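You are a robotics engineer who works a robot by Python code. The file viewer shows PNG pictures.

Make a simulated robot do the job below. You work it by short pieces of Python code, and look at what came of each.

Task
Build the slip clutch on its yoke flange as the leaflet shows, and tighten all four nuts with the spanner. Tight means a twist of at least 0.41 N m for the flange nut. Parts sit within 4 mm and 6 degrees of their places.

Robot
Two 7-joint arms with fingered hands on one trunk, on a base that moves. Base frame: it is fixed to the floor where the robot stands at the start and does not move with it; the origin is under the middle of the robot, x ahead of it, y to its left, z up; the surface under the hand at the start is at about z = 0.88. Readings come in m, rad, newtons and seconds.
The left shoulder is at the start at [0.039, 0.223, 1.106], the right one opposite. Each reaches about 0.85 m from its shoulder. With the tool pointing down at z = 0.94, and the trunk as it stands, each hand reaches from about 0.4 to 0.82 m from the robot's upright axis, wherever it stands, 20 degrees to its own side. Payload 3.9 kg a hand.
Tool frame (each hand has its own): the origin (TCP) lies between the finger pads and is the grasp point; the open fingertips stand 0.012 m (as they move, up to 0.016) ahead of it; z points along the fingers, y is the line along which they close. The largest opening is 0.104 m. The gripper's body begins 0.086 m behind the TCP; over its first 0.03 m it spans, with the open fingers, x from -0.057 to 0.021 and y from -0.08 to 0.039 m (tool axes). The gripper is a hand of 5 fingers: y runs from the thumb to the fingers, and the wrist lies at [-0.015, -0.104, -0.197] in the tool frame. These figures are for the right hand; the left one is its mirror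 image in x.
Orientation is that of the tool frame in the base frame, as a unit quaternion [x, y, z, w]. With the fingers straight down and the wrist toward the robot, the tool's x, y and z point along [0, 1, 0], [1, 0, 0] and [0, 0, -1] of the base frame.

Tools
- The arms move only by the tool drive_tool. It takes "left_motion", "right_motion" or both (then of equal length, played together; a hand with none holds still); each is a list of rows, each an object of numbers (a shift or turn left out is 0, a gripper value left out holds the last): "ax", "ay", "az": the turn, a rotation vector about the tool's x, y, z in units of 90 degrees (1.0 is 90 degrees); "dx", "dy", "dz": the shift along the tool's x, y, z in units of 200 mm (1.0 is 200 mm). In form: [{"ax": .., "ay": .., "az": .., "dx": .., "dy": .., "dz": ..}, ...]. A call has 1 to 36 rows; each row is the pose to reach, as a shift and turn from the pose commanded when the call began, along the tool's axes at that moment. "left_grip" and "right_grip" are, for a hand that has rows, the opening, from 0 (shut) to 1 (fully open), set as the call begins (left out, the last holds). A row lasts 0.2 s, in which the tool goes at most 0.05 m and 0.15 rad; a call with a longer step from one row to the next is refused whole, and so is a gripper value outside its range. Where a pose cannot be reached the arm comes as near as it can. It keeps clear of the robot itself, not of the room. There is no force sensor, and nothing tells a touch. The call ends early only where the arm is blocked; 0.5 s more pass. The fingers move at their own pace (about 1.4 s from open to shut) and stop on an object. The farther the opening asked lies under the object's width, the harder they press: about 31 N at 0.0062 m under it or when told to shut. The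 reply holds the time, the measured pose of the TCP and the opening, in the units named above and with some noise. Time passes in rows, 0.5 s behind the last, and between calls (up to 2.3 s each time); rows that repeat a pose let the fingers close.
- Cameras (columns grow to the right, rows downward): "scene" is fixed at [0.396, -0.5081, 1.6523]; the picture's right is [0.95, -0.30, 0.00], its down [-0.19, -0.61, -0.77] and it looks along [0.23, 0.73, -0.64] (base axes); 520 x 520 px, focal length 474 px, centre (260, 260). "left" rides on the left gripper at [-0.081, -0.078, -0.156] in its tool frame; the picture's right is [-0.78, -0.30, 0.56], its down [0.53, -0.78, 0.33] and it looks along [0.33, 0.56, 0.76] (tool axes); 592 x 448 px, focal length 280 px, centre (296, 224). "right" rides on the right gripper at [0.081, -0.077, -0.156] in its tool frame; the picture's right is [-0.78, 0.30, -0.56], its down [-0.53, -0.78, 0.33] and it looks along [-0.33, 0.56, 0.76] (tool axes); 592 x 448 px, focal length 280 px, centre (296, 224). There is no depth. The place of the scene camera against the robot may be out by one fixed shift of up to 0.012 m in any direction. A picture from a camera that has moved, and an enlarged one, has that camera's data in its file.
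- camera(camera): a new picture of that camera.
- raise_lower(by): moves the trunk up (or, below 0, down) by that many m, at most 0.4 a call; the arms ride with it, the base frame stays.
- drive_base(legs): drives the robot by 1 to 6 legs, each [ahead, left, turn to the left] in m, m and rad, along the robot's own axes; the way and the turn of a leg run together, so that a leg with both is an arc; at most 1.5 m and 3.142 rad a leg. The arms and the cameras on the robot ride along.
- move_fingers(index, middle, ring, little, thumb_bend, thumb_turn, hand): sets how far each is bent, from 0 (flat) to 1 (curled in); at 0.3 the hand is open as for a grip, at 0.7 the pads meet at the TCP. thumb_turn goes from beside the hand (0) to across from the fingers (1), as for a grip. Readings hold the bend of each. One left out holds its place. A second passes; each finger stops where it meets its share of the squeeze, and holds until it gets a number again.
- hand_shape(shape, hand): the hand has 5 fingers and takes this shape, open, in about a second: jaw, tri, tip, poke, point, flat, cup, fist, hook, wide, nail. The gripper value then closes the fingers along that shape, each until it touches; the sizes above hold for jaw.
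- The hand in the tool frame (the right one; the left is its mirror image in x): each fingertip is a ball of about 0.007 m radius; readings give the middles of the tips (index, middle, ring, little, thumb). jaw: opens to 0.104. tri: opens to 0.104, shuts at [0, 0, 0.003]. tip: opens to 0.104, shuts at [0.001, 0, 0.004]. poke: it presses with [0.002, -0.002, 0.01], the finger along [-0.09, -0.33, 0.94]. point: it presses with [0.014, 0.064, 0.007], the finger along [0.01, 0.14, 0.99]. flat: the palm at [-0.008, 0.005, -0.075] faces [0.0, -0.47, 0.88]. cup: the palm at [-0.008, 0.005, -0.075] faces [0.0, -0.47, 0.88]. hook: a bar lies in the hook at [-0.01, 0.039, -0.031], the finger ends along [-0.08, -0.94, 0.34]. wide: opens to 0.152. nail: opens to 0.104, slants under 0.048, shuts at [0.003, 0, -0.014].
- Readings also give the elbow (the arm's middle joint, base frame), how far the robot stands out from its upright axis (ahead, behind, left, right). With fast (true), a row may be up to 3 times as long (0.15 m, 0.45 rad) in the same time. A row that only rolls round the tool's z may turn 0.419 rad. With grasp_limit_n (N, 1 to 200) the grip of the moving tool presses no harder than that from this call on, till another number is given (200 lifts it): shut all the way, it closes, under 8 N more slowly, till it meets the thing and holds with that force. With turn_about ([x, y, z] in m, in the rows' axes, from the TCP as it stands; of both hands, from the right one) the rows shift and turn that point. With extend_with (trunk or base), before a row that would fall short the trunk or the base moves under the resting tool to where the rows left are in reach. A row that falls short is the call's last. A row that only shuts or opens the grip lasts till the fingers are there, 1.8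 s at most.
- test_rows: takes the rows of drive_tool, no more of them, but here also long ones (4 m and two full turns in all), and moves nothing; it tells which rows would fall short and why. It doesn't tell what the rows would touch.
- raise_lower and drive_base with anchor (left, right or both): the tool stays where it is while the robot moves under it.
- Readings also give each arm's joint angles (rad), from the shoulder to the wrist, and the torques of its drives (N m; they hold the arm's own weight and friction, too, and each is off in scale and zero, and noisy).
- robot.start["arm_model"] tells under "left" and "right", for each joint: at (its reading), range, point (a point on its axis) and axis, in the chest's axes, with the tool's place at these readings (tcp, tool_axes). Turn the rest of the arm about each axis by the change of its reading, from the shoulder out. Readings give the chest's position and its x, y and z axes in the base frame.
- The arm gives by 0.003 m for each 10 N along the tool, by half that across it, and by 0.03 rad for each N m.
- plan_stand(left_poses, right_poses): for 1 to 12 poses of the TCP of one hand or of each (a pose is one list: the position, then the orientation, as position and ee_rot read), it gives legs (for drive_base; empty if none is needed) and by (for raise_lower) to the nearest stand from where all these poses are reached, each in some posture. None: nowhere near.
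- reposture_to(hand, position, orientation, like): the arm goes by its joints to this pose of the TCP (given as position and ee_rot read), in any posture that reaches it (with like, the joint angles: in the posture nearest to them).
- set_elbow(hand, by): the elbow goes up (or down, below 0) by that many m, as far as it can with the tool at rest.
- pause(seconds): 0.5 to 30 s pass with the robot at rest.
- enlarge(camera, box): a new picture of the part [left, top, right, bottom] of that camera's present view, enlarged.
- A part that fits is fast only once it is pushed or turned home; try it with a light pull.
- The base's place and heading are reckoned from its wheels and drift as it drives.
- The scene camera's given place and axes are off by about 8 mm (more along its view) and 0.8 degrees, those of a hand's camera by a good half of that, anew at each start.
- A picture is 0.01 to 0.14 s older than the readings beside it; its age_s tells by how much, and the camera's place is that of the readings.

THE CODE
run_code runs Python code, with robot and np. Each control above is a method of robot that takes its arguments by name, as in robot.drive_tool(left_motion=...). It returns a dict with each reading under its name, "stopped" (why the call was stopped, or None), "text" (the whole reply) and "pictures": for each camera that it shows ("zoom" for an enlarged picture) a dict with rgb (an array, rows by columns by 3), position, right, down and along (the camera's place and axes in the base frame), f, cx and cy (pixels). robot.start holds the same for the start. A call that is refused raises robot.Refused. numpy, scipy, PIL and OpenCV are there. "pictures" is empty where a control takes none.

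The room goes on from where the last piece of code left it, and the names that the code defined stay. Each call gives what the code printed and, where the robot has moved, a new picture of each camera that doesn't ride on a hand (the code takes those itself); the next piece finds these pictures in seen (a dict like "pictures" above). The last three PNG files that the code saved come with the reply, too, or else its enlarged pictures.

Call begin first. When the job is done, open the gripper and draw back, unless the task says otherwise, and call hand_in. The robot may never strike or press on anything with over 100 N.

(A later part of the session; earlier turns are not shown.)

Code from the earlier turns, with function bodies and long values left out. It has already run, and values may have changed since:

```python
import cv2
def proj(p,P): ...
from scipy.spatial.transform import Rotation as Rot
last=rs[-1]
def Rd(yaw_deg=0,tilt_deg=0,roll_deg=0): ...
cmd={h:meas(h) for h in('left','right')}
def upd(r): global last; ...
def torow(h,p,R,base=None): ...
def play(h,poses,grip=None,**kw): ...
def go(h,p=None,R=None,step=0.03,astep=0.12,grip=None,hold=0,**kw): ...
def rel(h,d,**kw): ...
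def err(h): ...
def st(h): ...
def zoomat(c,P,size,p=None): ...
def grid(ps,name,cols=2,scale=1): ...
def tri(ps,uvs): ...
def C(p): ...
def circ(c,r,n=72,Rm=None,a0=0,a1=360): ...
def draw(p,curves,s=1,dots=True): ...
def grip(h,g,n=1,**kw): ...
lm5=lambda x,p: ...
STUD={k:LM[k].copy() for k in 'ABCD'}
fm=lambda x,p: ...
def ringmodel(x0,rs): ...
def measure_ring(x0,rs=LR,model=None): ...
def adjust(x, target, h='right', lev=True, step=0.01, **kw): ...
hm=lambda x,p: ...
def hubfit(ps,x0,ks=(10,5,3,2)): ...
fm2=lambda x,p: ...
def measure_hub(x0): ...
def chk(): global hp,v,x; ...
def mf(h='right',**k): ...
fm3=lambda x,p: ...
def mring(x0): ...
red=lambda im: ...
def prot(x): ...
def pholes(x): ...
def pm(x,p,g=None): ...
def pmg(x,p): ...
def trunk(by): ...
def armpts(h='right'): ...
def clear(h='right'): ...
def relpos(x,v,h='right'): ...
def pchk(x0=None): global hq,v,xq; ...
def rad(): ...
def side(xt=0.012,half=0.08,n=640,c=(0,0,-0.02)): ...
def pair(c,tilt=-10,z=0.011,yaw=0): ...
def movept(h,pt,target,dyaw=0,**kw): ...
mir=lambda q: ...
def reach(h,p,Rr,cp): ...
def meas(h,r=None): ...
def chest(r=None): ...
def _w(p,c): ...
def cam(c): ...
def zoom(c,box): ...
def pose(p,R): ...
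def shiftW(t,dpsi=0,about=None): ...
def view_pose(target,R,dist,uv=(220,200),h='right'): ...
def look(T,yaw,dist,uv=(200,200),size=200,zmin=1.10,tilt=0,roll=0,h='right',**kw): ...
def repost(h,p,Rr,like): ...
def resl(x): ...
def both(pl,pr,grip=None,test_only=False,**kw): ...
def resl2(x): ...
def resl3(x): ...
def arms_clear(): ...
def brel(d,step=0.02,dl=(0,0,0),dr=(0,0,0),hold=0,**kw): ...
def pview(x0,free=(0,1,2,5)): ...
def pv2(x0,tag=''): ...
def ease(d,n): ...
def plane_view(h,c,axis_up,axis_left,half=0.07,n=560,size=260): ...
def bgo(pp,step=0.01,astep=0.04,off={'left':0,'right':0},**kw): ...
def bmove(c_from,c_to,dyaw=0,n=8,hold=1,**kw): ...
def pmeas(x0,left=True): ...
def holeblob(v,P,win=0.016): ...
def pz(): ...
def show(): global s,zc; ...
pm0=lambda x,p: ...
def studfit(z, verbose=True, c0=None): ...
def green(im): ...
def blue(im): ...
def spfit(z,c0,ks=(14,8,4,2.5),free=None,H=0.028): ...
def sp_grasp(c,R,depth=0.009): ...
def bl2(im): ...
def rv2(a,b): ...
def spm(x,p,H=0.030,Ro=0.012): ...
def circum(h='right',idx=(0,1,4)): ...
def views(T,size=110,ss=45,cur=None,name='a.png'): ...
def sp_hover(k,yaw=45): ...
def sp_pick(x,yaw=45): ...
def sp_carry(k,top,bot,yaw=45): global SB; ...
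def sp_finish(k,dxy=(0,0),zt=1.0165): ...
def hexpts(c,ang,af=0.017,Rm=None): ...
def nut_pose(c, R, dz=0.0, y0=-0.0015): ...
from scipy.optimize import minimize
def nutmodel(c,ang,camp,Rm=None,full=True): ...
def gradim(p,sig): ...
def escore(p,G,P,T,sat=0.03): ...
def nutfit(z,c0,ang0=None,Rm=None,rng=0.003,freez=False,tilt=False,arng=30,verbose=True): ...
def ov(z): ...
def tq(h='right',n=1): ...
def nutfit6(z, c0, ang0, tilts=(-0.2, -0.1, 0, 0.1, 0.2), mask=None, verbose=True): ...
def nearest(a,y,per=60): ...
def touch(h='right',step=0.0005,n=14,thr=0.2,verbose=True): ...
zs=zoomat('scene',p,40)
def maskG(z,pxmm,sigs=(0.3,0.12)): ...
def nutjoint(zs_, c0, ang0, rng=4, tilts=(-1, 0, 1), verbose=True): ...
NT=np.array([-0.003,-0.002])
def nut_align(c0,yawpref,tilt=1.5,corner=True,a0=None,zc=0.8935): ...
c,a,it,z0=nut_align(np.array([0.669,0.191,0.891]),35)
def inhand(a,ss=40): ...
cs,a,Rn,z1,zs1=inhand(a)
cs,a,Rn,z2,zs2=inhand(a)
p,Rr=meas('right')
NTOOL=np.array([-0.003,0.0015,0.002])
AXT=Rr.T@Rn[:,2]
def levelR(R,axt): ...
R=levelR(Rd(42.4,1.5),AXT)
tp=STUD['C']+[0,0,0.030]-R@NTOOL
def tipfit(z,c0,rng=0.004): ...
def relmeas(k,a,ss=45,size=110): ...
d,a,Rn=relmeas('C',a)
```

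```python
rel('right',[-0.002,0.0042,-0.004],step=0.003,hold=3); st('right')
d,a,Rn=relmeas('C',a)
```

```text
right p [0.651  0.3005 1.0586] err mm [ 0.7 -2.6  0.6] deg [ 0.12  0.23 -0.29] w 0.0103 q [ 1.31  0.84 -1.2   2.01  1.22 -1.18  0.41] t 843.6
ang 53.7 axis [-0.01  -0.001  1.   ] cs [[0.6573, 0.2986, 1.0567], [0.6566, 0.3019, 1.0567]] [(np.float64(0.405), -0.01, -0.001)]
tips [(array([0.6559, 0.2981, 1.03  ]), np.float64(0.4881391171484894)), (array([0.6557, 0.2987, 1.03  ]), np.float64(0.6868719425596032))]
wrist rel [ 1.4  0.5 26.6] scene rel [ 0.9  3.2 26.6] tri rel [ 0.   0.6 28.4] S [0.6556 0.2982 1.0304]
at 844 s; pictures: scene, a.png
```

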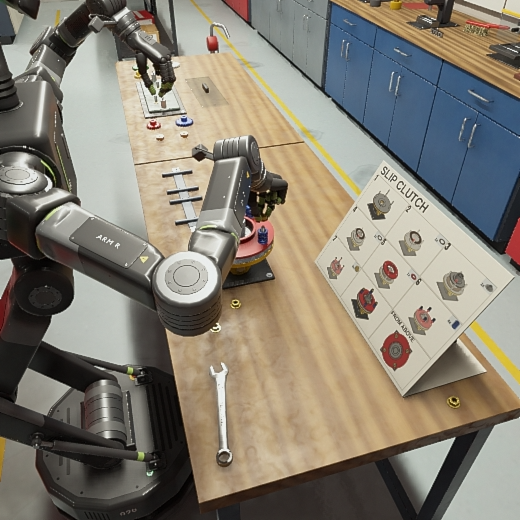

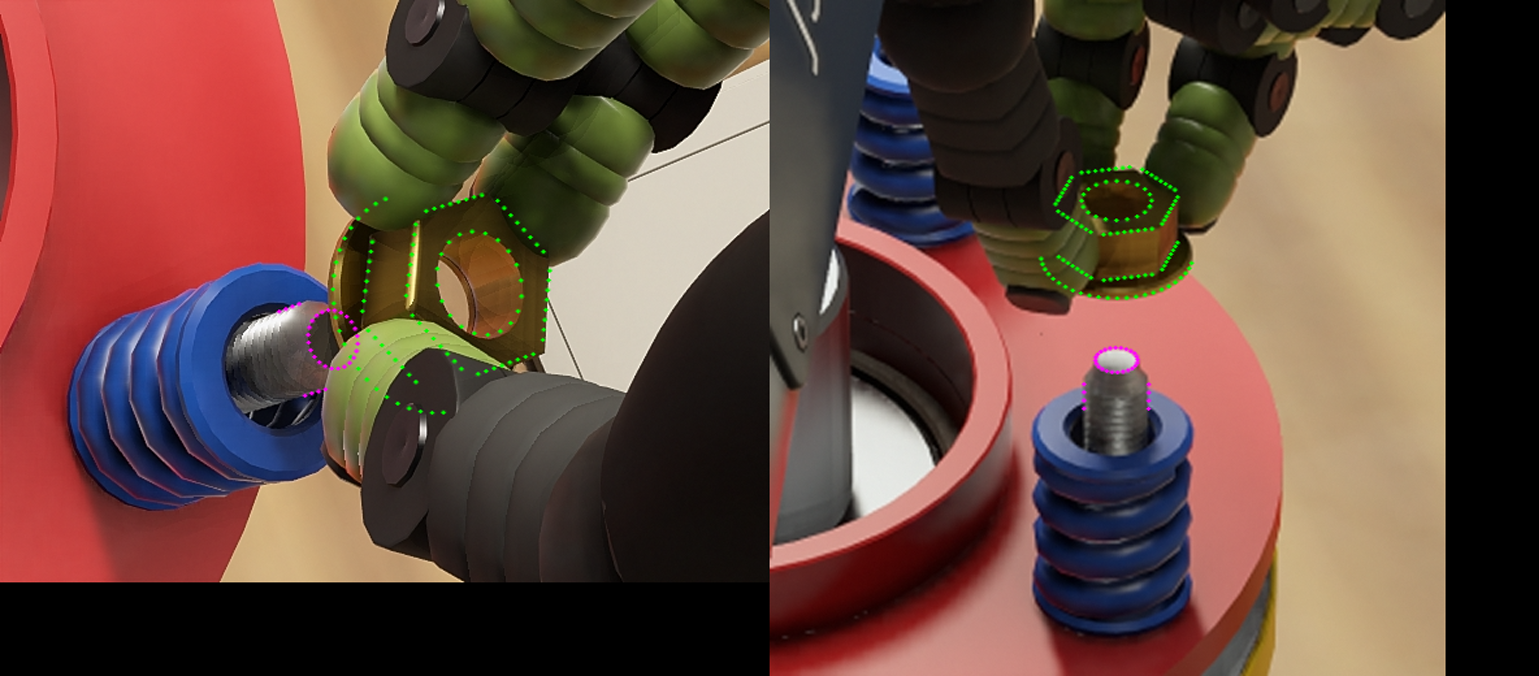

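```python
rel('right',[0,-0.0003,-0.0165],step=0.004,hold=2); st('right')
def nutrel(k,a,ss=40,size=100,name='a.png',tilts=(0,),zt=None):
    p,Rr=meas('right'); n0=p+Rr@(NTOOL+[-0.0015,0,0])
    if zt is not None: n0=np.r_[STUD[k][:2],zt]
    z=zoomat('right',n0-[0,0,0.008],size); zs=zoomat('scene',n0-[0,0,0.008],ss)
    cs,a,Rn=nutjoint([z,zs],n0,a,tilts=tilts,rng=3)
    ps=[C(z),C(zs)]; N=tri(ps,[proj(q,c)[0] for q,c in zip(ps,cs)])
    print('nut rel stud tip',((N-STUD[k])*1000).round(1))
    if name: grid([ov(z),ov(zs)],name,2,1.3)
    return N-STUD[k],a,Rn
d,a,Rn=nutrel('C',a,name='b.png')
touch(n=14,step=0.0006,thr=0.17)
d,a,Rn=nutrel('C',a)
```

```text
right p [0.6505 0.3014 1.0421] err mm [ 0.2 -1.4  0.6] deg [ 0.12  0.23 -0.29] w 0.0108 q [ 1.27  0.84 -1.21  2.01  1.18 -1.15  0.41] t 845.2
ang 52.7 axis [0.008 0.021 1.   ] cs [[0.6569, 0.2967, 1.0402], [0.6568, 0.3006, 1.0402]] [(np.float64(0.397), 0.008, 0.021)]
nut rel stud tip [-0.1 -0.8 12.6]
1.0409 1.0422 [13.53  7.41  0.04  0.63] 0.05
1.0403 1.0405 [13.    7.4  -0.04  0.66] -0.01
1.0397 1.0404 [13.2   7.52  0.02  0.61] 0.05
1.0391 1.0404 [12.82  7.43 -0.03  0.69] -0.03
1.0385 1.0397 [12.94  7.2  -0.06  0.73] -0.07
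1.0379 1.0381 [13.77  7.77  0.09  0.61] 0.05
1.0373 1.0383 [12.76  7.28 -0.07  0.68] -0.02
1.0367 1.0395 [12.86  7.51 -0.05  0.72] -0.06
1.0361 1.0365 [13.06  7.65 -0.07  0.6 ] 0.06
1.0355 1.0365 [13.61  7.54 -0.05  0.52] 0.14
1.0349 1.0365 [13.45  7.67 -0.07  0.52] 0.14
1.0343 1.0364 [12.52  6.96 -0.04  0.44] 0.22
ang 54.5 axis [-0.046 -0.001  0.999] cs [[0.6574, 0.2978, 1.0345], [0.6562, 0.3, 1.0345]] [(np.float64(0.385), -0.046, -0.001)]
nut rel stud tip [0.3 0.1 6.2]
at 852 s; pictures: scene, b.png, a.png
```

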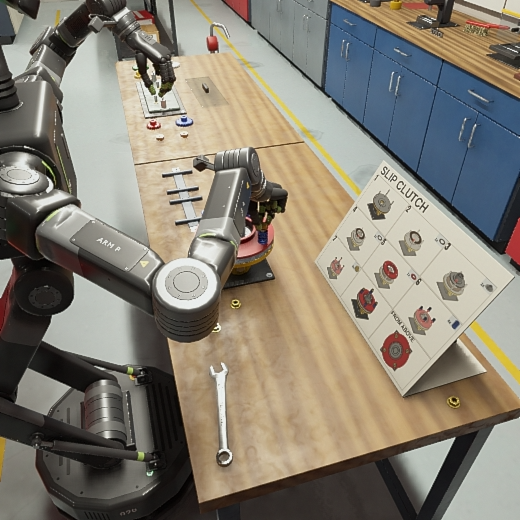

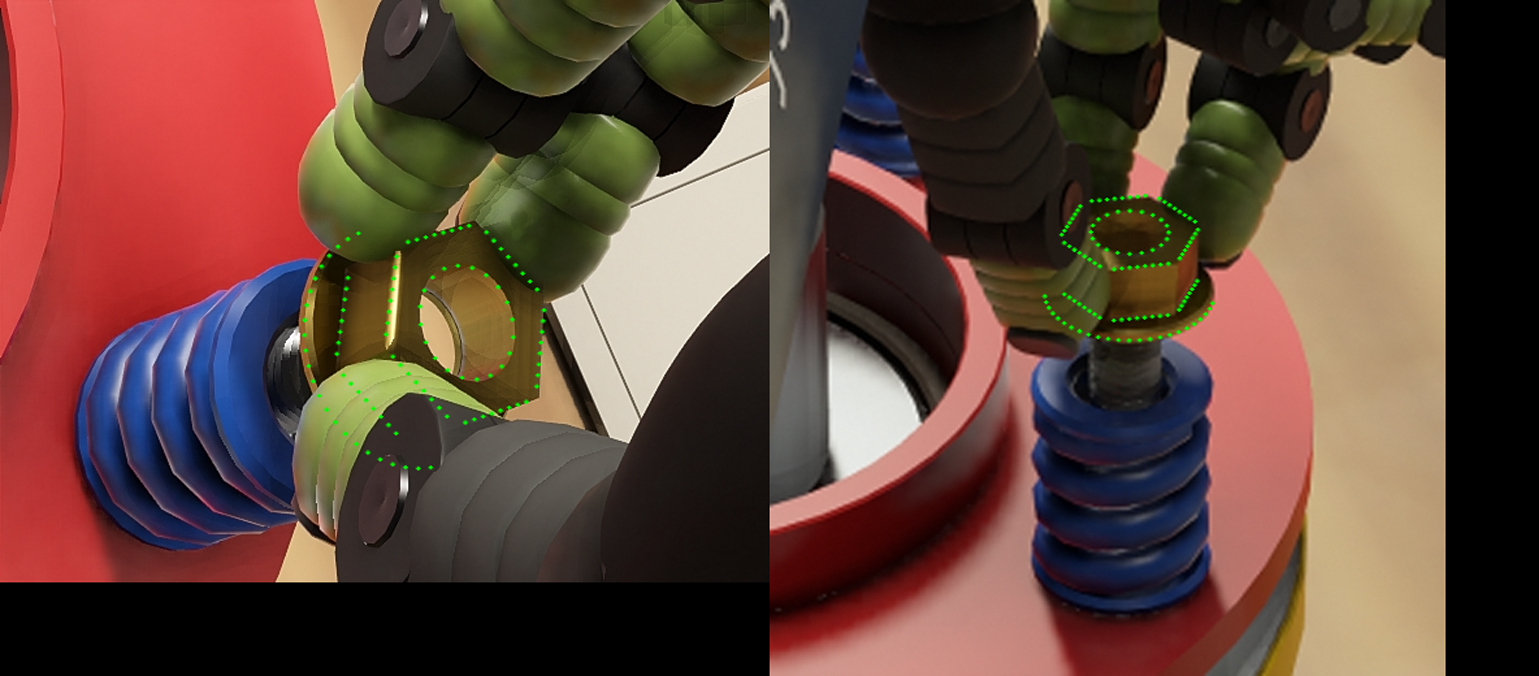

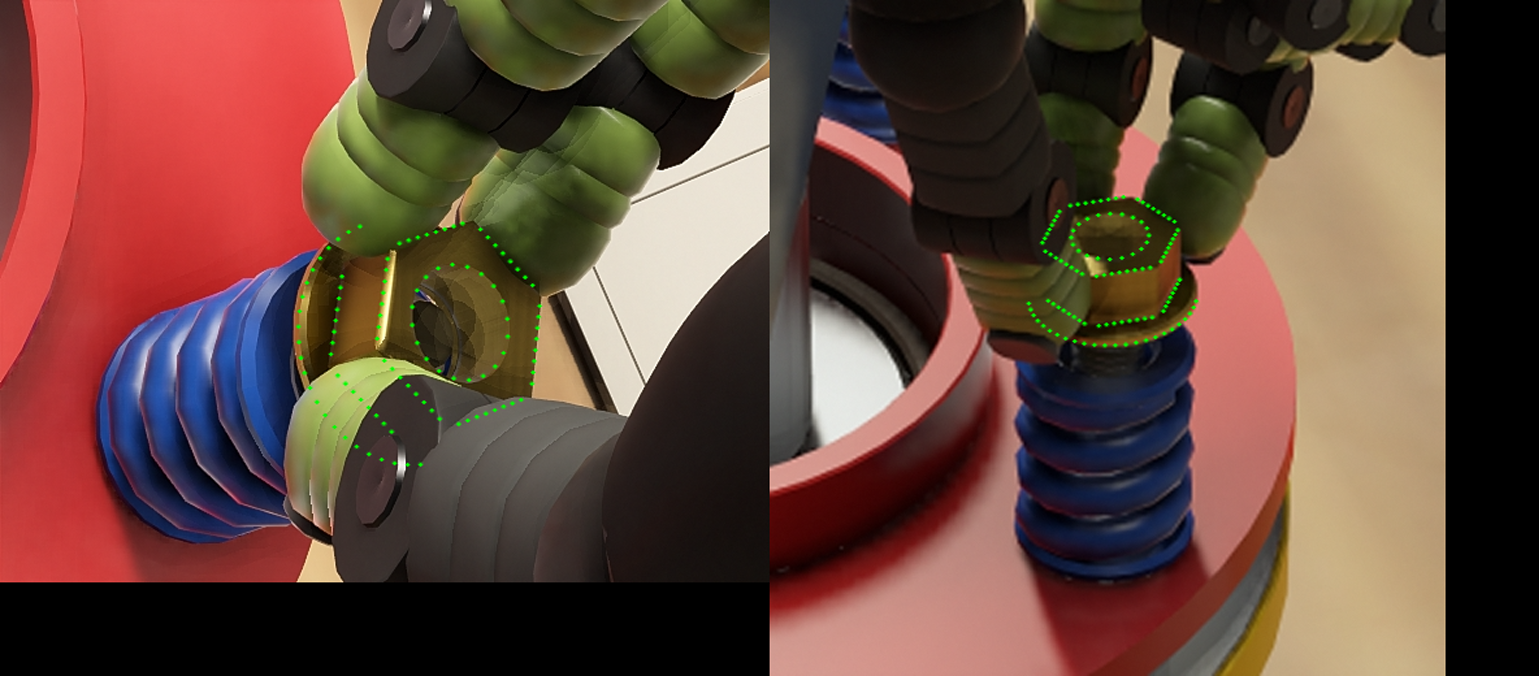

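```python
def Rz(d): return Rot.from_euler('z',d,degrees=True).as_matrix()
def yawof(R): return np.degrees(np.arctan2(R[1,1],R[0,1]))
def arc(h,A,dpsi,dz=0.0,step=7.0):
    p0,R0=cmd[h]; n=max(1,int(np.ceil(abs(dpsi)/step))); A=np.r_[A[:2],0]
    return [(A+Rz(dpsi*i/n)@(p0-A)+[0,0,dz*i/n],Rz(dpsi*i/n)@R0) for i in range(1,n+1)]
def testp(h,ps):
    idx=np.unique(np.linspace(0,len(ps)-1,min(len(ps),30)).round().astype(int))
    return robot.test_rows(**{h+'_motion':[torow(h,*ps[i]) for i in idx]})['text'].split('\n')[0][:260]
AX=STUD['C'][:2]-np.array([0.0004,-0.0015])
for dd in (-60,-100,-130,-160): print(dd,testp('right',arc('right',AX,dd)))
ps=arc('right',AX,-60,-0.0003); play('right',ps+[ps[-1]]*2); st('right'); print(tq(),np.array(last['right_fingertips'])[[0,1,4]].tolist(),clear())
d,a,Rn=nutrel('C',a-60,zt=1.036,tilts=(-1,0,1))
```

```text
-60 every row is in reach
-100 every row is in reach
-130 every row is in reach
-160 every row is in reach
right p [0.656  0.3045 1.0352] err mm [ 0.2 -0.7  1.2] deg [ 0.02 -0.07 -0.21] w 0.0094 q [ 1.26  0.55 -1.26  2.04  0.7  -1.87  1.54] t 854.1
[14.37  1.31  6.31 -0.47 -0.62  0.16  0.19] [[0.0078, 0.0087, 0.0031], [-0.0092, 0.0142, 0.0031], [-0.0008, -0.0135, 0.0036]] 0.18790641127556745
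ang -1.0 axis [ 0.023 -0.036  0.999] cs [[0.6545, 0.2982, 1.036], [0.6552, 0.298, 1.036]] [(np.float64(0.419), 0.023, -0.036), (np.float64(0.416), 0.007, 0.021), (np.float64(0.415), 0.01, 0.02)]
nut rel stud tip [-0.5  0.3  5.8]
at 854 s; pictures: scene, a.png
```

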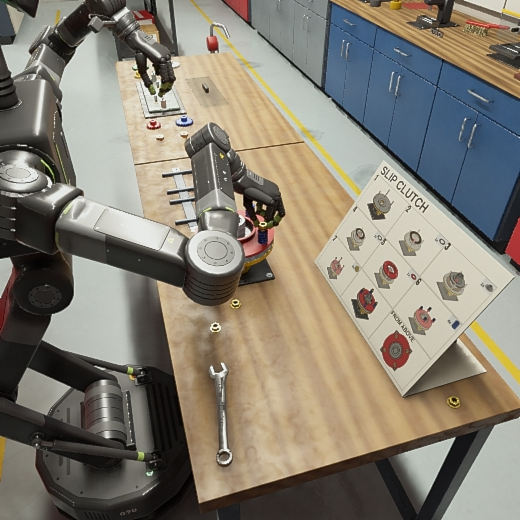

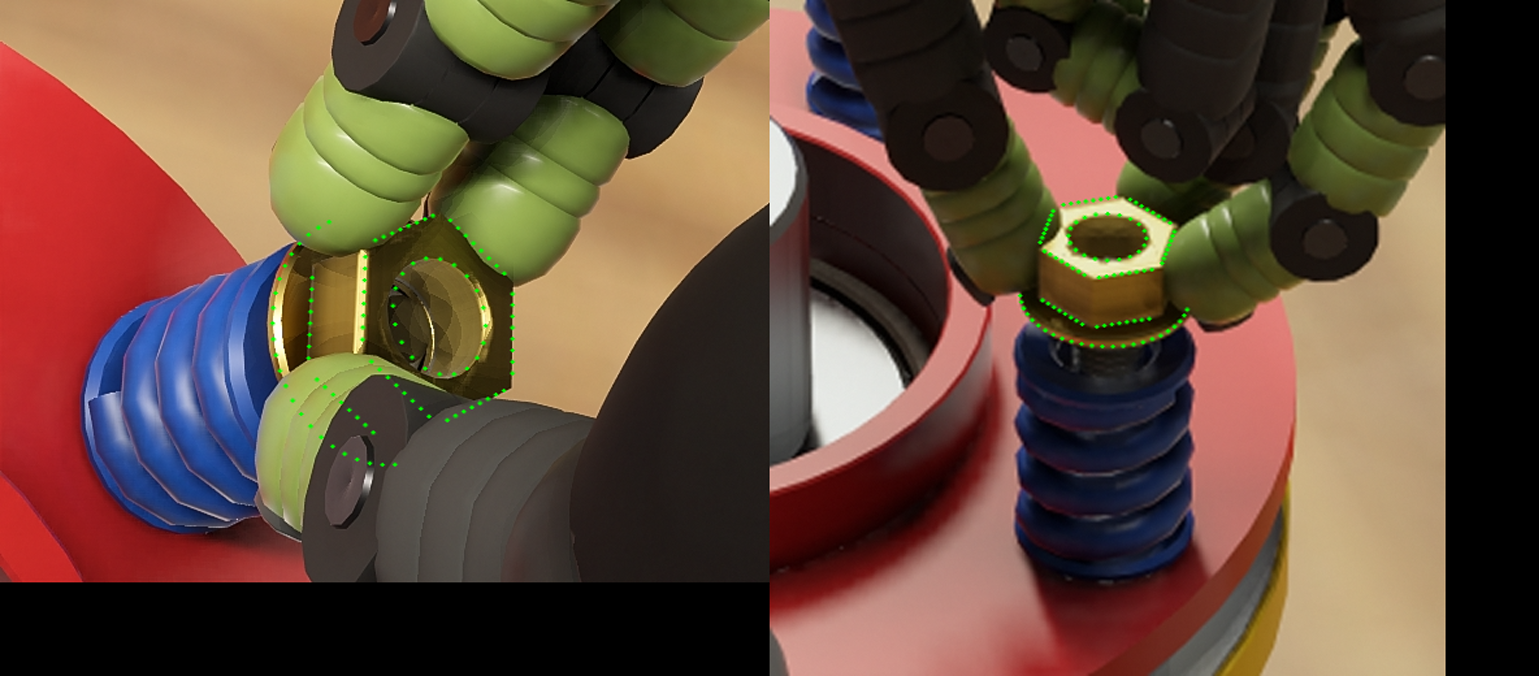

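```python
print(robot.start['arm_model']['right'] if False else [ (j['range']) for j in robot.start['arm_model']['right']['joints']] if 'joints' in robot.start['arm_model']['right'] else robot.start['arm_model']['right'].keys())
ps=arc('right',AX,-60,-0.0003); play('right',ps+[ps[-1]]*2); st('right'); print(tq(),np.array(last['right_fingertips'])[[0,1,4]].tolist(),clear(),last['right_elbow'])
d,a,Rn=nutrel('C',a-60,zt=1.036,tilts=(-1,0,1))
```

```text
dict_keys(['at', 'range', 'point', 'axis', 'slides', 'tcp', 'tool_axes'])
right p [0.661  0.3002 1.0351] err mm [ 0.5 -1.4  1.4] deg [-0.39  0.07 -0.69] w 0.0081 q [ 1.67  0.28 -1.74  1.6   1.35 -2.03  2.61] t 856.3
[16.87  2.15  5.41 -2.94 -0.76 -0.69  0.33] [[0.0078, 0.0087, 0.0031], [-0.0092, 0.0142, 0.0031], [-0.0011, -0.0144, 0.0049]] 0.2024032258330565 [0.5271, 0.119, 1.273]
ang -58.5 axis [ 0.025 -0.01   1.   ] cs [[0.6546, 0.2987, 1.036], [0.6551, 0.2974, 1.036]] [(np.float64(0.355), 0.025, -0.01), (np.float64(0.354), 0.024, -0.006), (np.float64(0.351), 0.032, -0.016)]
nut rel stud tip [-0.6  0.5  5.6]
at 856 s; pictures: scene, a.png
```

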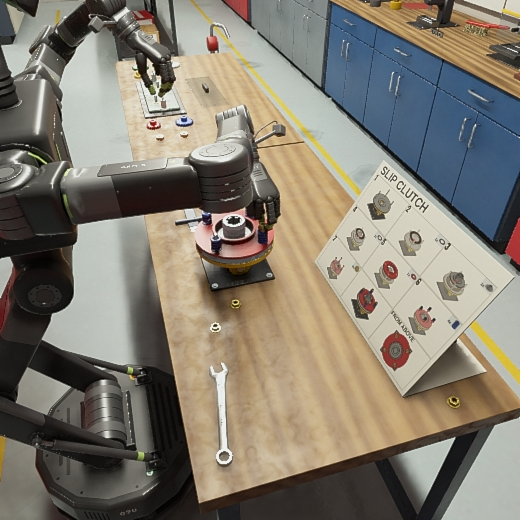

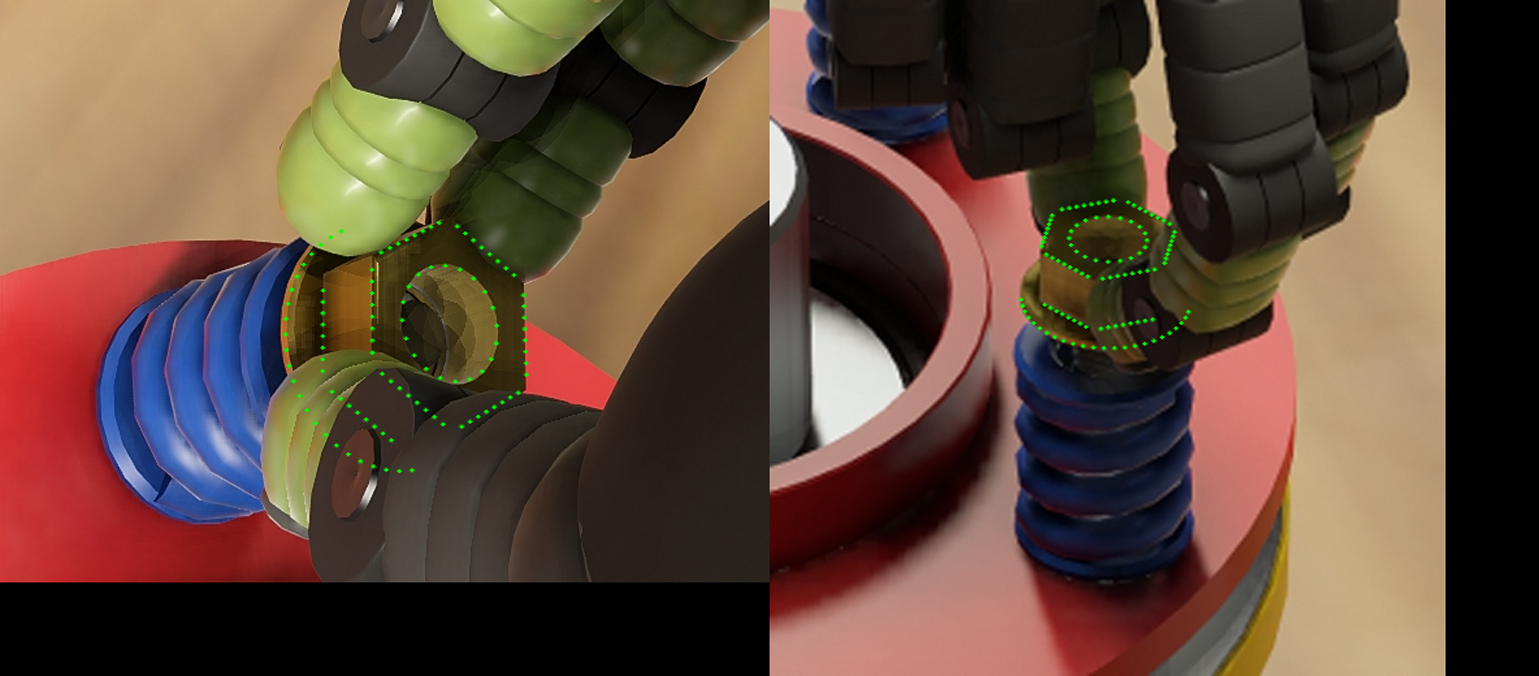

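```python
print(robot.start['arm_model']['right']['range'])
rel('right',[0,0,0.0025],step=0.001,hold=2); st('right'); print(tq(),np.array(last['right_fingertips'])[[0,1,4]].tolist())
d,a,Rn=nutrel('C',a,zt=1.036,tilts=(0,))
rel('right',[0,0,-0.0022],step=0.001,hold=2); print(tq())
```

```text
[[-1.15192, 2.96706], [-0.40143, 2.56563], [-2.56563, 2.56563], [0.03491, 2.51327], [-2.86234, 2.86234], [-2.00713, 2.00713], [-3.00197, 3.00197]]
right p [0.6626 0.3013 1.0368] err mm [ 2.1 -0.3  0.6] deg [-0.16  0.1  -0.45] w 0.0083 q [ 1.75  0.26 -1.83  1.59  1.43 -1.96  2.62] t 857.7
[16.83  3.02  5.52 -2.9  -0.52 -1.05  0.2 ] [[0.0078, 0.0087, 0.0031], [-0.0092, 0.0142, 0.0031], [0.0015, -0.0126, 0.0033]]
ang -57.8 axis [ 0.006 -0.001  1.   ] cs [[0.6544, 0.2982, 1.036], [0.655, 0.2974, 1.036]] [(np.float64(0.336), 0.006, -0.001)]
nut rel stud tip [-0.7  0.2  5.7]
[15.57  1.44  4.64 -2.85 -0.08 -0.67  0.17]
at 859 s; pictures: scene, a.png
```

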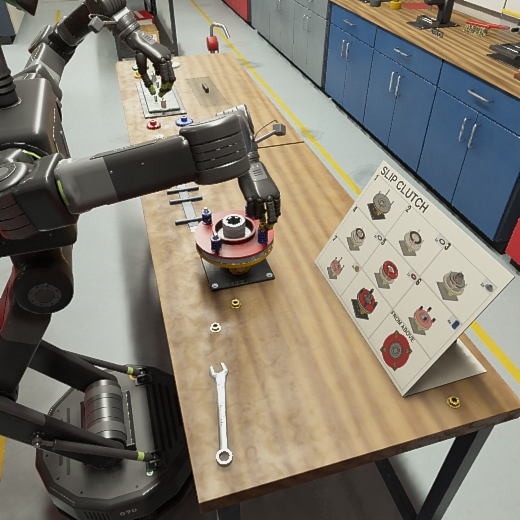

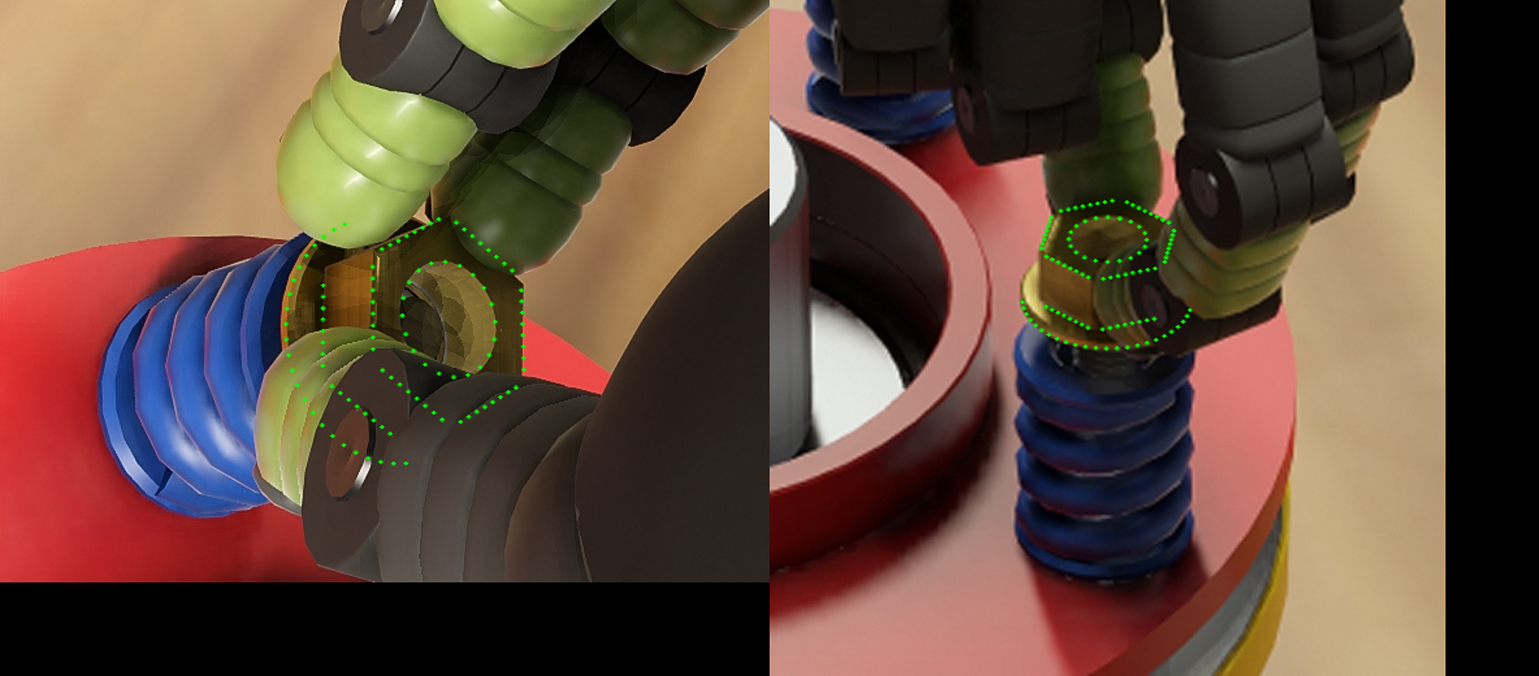

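```python
grip('right',0.3,2); rel('right',[0,0,0.012],step=0.006)
NG=np.array([-0.0035,0.0005,0.0])
def npose(A,yaw,z,tilt=0.5):
    R=Rd(yaw,tilt); p=np.r_[A[:2],z]-R@NG; p[2]=z; return p,R
def nsweep(A,y0,y1,z0,z1,step=8.0):
    n=max(1,int(np.ceil(abs(y1-y0)/step))); return [npose(A,y0+(y1-y0)*i/n,z0+(z1-z0)*i/n) for i in range(1,n+1)]
y=yawof(cmd['right'][1]); print(y)
go('right',*npose(AX,y,1.047))
ps=nsweep(AX,y,40,1.047,1.047); play('right',ps); st('right')
for y1 in (120,150,180,200): print(y1,testp('right',nsweep(AX,40,y1,1.047,1.047)))
d,a,Rn=nutrel('C',a+60,zt=1.036,tilts=(0,))
```

```text
-77.59994062717206
right p [0.654  0.2994 1.0509] err mm [ 1.6 -2.2  3.9] deg [-0.41 -0.04 -0.31] w 0.0335 q [ 2.    0.78 -2.09  1.99  1.39 -0.7   0.63] t 865.5
120 every row is in reach
150 every row is in reach
180 every row is in reach
200 every row is in reach
ang -1.8 axis [-0.018 -0.014  1.   ] cs [[0.6558, 0.2995, 1.036], [0.6551, 0.2976, 1.036]] [(np.float64(0.559), -0.018, -0.014)]
nut rel stud tip [0.5 1.6 5. ]
at 866 s; pictures: scene, a.png
```

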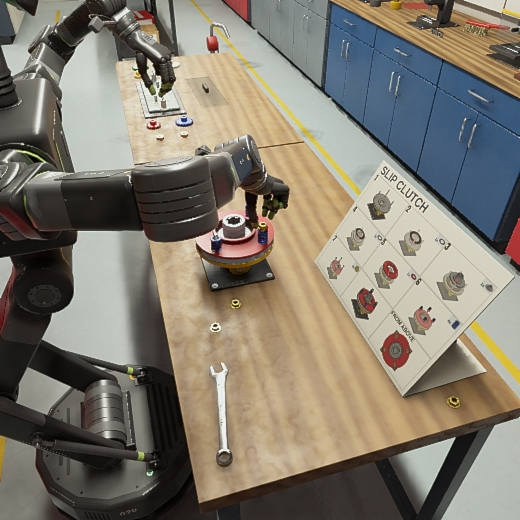

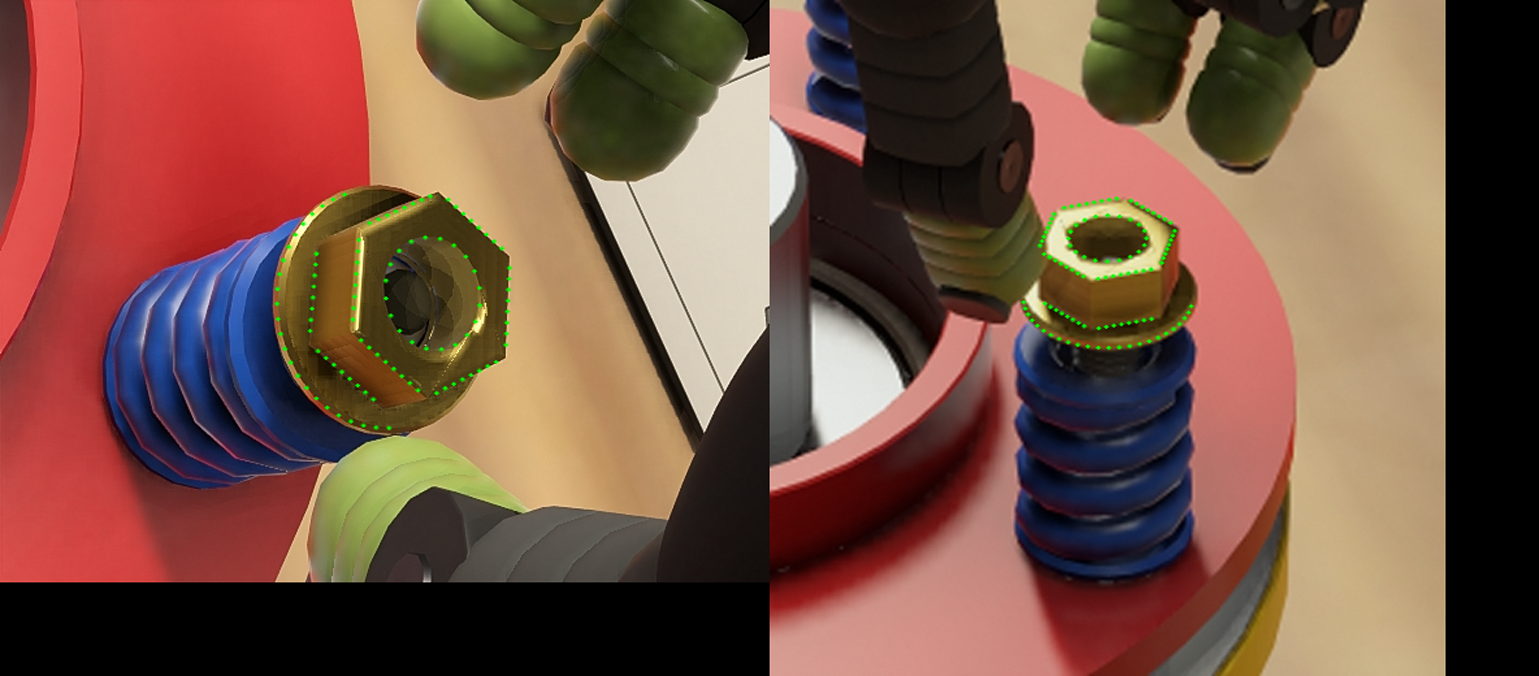

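```python
grip('right',0.3,2); st('right')
ps=nsweep(AX,40,160,1.047,1.047); play('right',ps+[ps[-1]]*2); st('right'); print(clear(),last['right_elbow'])
d,a,Rn=nutrel('C',a+120,zt=1.036,tilts=(0,))
```

```text
right p [0.6539 0.2996 1.051 ] err mm [ 1.5 -2.   4. ] deg [-0.21  0.11 -0.41] w 0.0335 q [ 2.    0.78 -2.09  1.99  1.39 -0.7   0.63] t 866.0
right p [0.6563 0.2949 1.0466] err mm [ 2.  -0.9 -0.4] deg [ 0.17  0.47 -0.46] w 0.0335 q [ 1.63  0.39 -1.68  1.12  2.23 -1.81 -2.  ] t 869.8
0.2354902837614293 [0.5173, 0.0862, 1.26]
ang 117.1 axis [-0.006 -0.02   1.   ] cs [[0.6552, 0.2983, 1.036], [0.6553, 0.2973, 1.036]] [(np.float64(0.564), -0.006, -0.02)]
nut rel stud tip [-0.1  0.4  5.7]
at 870 s; pictures: scene, a.png
```

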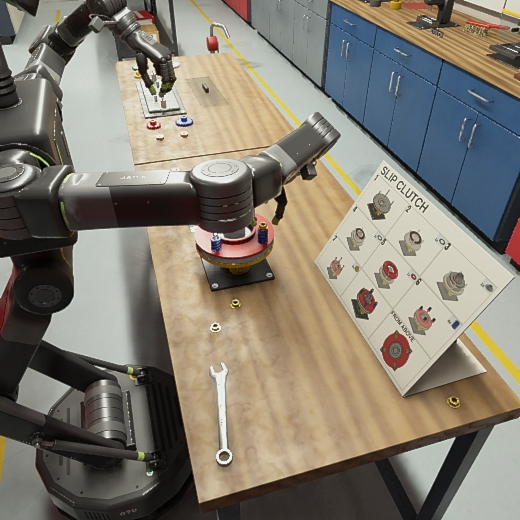

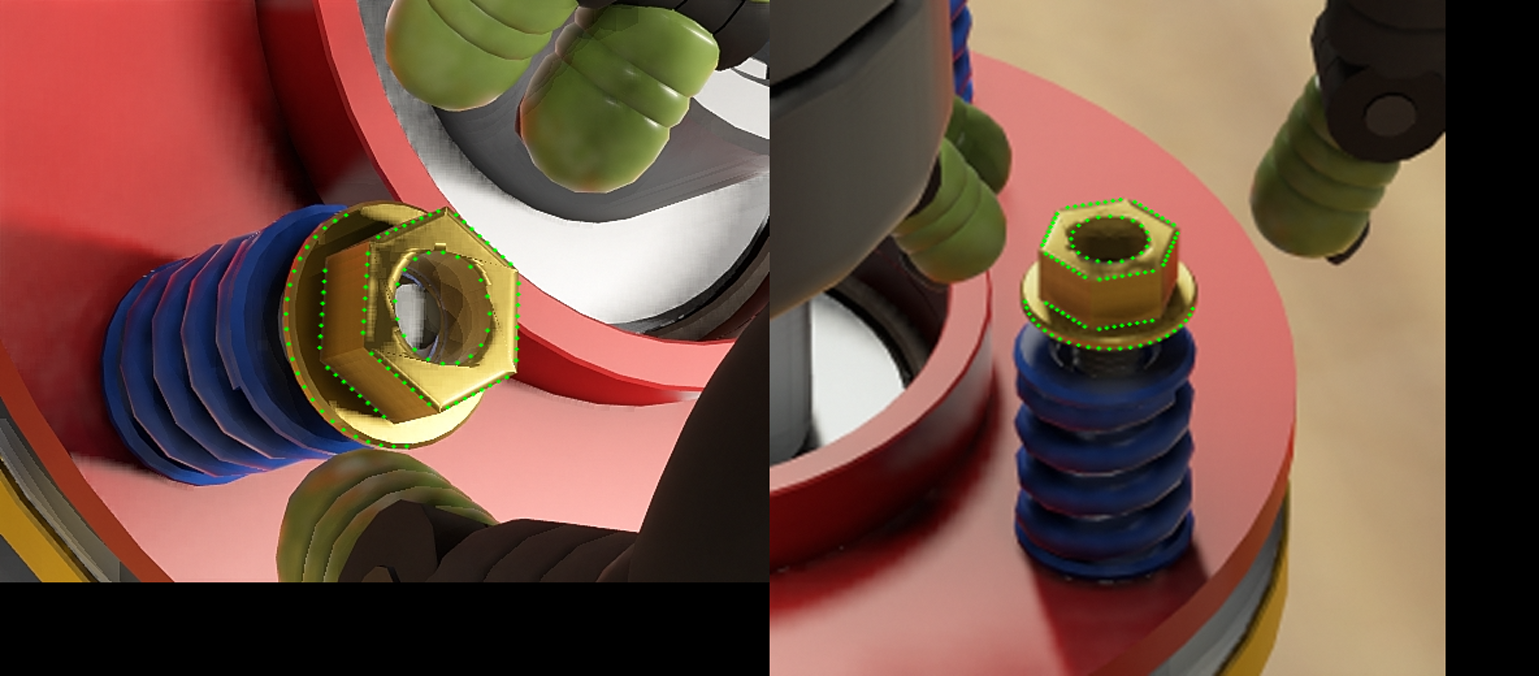

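```python
AX=STUD['C'][:2]-np.array([0.0012,-0.0012])
zc=1.0340
go('right',*npose(AX,160,zc),step=0.005,hold=1); st('right')
grip('right',0.0,1,grasp_limit_n=6); grip('right',0.0,1)
ys=[160,125,90,55,20,-15,-50]
ims=[]
for y0,y1 in zip(ys[:-1],ys[1:]):
    z1_=zc-0.0015*(y0-y1)/360
    play('right',nsweep(AX,y0,y1,zc,z1_)); zc=z1_
    print(y1,err('right')[0].round(1),tq().round(2),np.array(last['right_fingertips'])[[0,1,4],1].tolist(),np.array(last['right_joint angles']).round(2))
    ims.append(zoomat('right',STUD['C'],100))
grid(ims,'b.png',3,0.8)
d,a,Rn=nutrel('C',a-210,zt=1.035,tilts=(0,))
```

```text
right p [0.6537 0.295  1.0354] err mm [ 0.2 -0.5  1.4] deg [ 0.08  0.4  -0.52] w 0.0335 q [ 1.61  0.39 -1.68  1.13  2.22 -1.79 -2.01] t 871.4
125 [-0.8 -1.8  2.4] [16.76  0.96  7.64 -1.71  1.    0.23  0.13] [0.0056, 0.0155, -0.0129] [ 1.59  0.59 -1.62  1.35  2.23 -1.45 -1.47]
90 [-0.2 -0.6  2.3] [15.81  1.84  7.39 -2.13  0.13  0.66  0.1 ] [0.0061, 0.016, -0.0121] [ 1.61  0.77 -1.66  1.65  2.06 -1.04 -0.84]
55 [-1.3  0.6  1.6] [15.82  2.44  7.91 -2.94 -0.53  0.46  0.08] [0.0061, 0.016, -0.0121] [ 1.73  0.85 -1.8   1.91  1.57 -0.79  0.12]
20 [0.2 0.9 2.1] [13.67  1.76  6.03 -3.04 -0.67 -0.94 -0.04] [0.0061, 0.0145, -0.0121] [ 1.82  0.77 -1.88  2.07  1.06 -1.02  1.14]
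-15 [1.1 1.7 2.7] [14.76  1.7   5.94 -2.88 -0.42 -1.12  0.05] [0.0061, 0.0142, -0.0128] [ 1.79  0.59 -1.85  2.04  1.02 -1.45  1.8 ]
-50 [2.2 1.4 2.6] [15.19  2.14  5.28 -2.15  0.27 -1.57 -0.03] [0.0059, 0.0142, -0.0133] [ 1.76  0.4  -1.83  1.85  1.21 -1.77  2.29]
ang -88.4 axis [-0.01  -0.003  1.   ] cs [[0.6551, 0.2983, 1.035], [0.6551, 0.2974, 1.035]] [(np.float64(0.307), -0.01, -0.003)]
nut rel stud tip [-0.3  0.3  4.6]
at 883 s; pictures: scene, b.png, a.png
```

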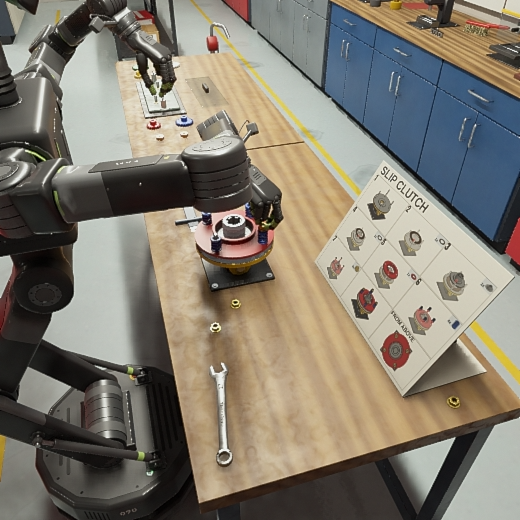

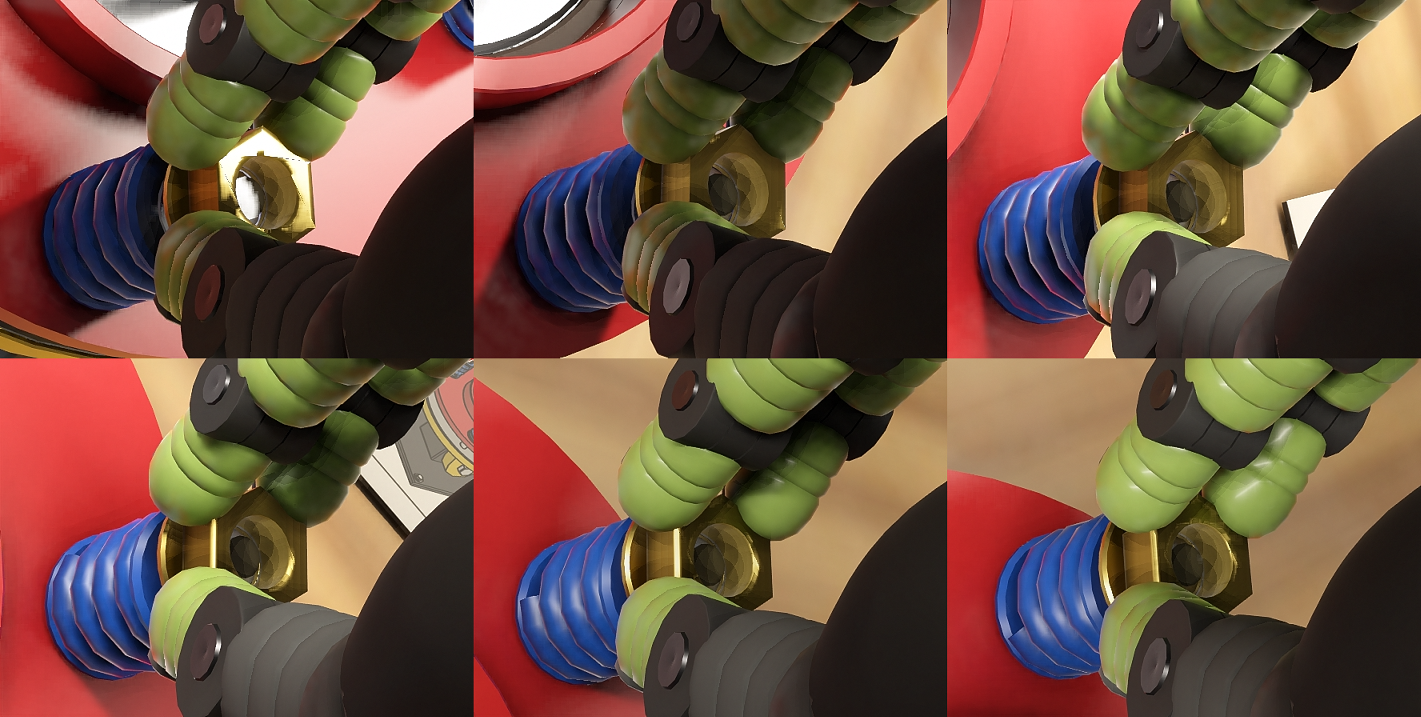

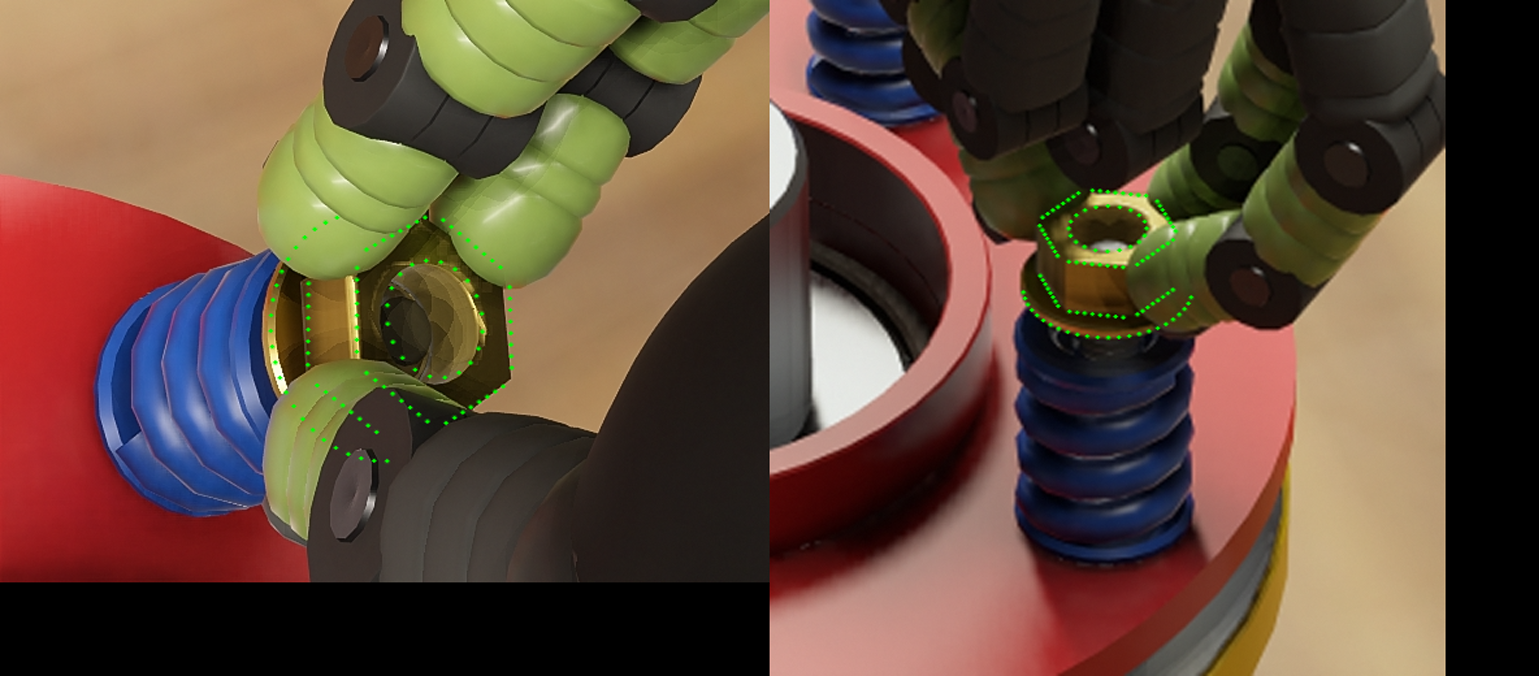

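```python
ZERR=0.002
def stroke(k,AX,ztop,y0=160,y1=-50,F=6,meas_=True,a=None,zoff=-0.0015):
    # ztop: present height of the nut's top (vision frame)
    y=yawof(cmd['right'][1]); y=y if y>-150 else y+360
    zl=ztop+0.010-ZERR
    if abs(y-y0)>1:
        grip('right',0.3,1); go('right',*npose(AX,y,zl),step=0.006)
        r=play('right',nsweep(AX,y,y0,zl,zl))
        if r.get('stopped'): return None
    zc=ztop+zoff-ZERR
    go('right',*npose(AX,y0,zc),step=0.005,hold=1)
    e0=err('right')[0]
    grip('right',0.0,1,grasp_limit_n=F)
    r=play('right',nsweep(AX,y0,y1,zc,zc-0.0015*(y0-y1)/360))
    print('stroke',e0.round(1),err('right')[0].round(1),np.array(last['right_fingertips'])[[0,1,4],1].tolist(),'t',last['t'],'clear',round(clear(),3))
    if r.get('stopped'): return None
    return ztop-0.0015*(y0-y1)/360
def windback(AX,ztop,y0=160):
    y=yawof(cmd['right'][1]); y=y if y>-150 else y+360; zl=ztop+0.010-ZERR
    grip('right',0.3,1); go('right',*npose(AX,y,zl),step=0.006); ps=nsweep(AX,y,y0,zl,zl); return play('right',ps+[ps[-1]])
zt=STUD['C'][2]+0.0046
windback(AX,zt)
for i in range(4):
    zt=stroke('C',AX,zt)
    if zt is None: break
    windback(AX,zt); a=a-210
    d,a,Rn=nutrel('C',a,zt=zt); print('expected',round((zt-STUD['C'][2])*1000,1))
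```

```text
stroke [-0.  -1.8  0.4] [0.8 2.6 2.6] [0.0051, 0.0158, -0.0108] t 900.1 clear 0.208
ang -297.3 axis [-0.034 -0.006  0.999] cs [[0.655, 0.2987, 1.0338], [0.6557, 0.2981, 1.0338]] [(np.float64(0.61), -0.034, -0.006)]
nut rel stud tip [-0.1  0.4  4.1]
expected 3.7
stroke [ 0.6 -1.   0.4] [1.2 2.5 2.9] [0.0063, 0.016, -0.0126] t 916.9 clear 0.205
ang -502.1 axis [-0.011 -0.032  0.999] cs [[0.6563, 0.2991, 1.0329], [0.6557, 0.298, 1.0329]] [(np.float64(0.653), -0.011, -0.032)]
nut rel stud tip [0.7 1.9 1.8]
expected 2.9
stroke [ 2.2 -0.5  2.4] [2.4 1.4 2.1] [0.0054, 0.015, -0.0116] t 933.6 clear 0.206
ang -706.7 axis [-0.004 -0.008  1.   ] cs [[0.6557, 0.3007, 1.032], [0.6557, 0.2982, 1.032]] [(np.float64(0.624), -0.004, -0.008)]
nut rel stud tip [0.5 3.  0.8]
expected 2.0
stroke [ 0.6 -1.4 -0.1] [2.4 2.2 4. ] [0.0047, 0.0147, -0.0119] t 950.3 clear 0.205
ang -942.4 axis [0.033 0.015 0.999] cs [[0.6545, 0.2996, 1.0311], [0.656, 0.2986, 1.0311]] [(np.float64(0.576), 0.033, 0.015)]
nut rel stud tip [-0.1  0.4  2.1]
expected 1.1
at 959 s; pictures: scene, a.png
```

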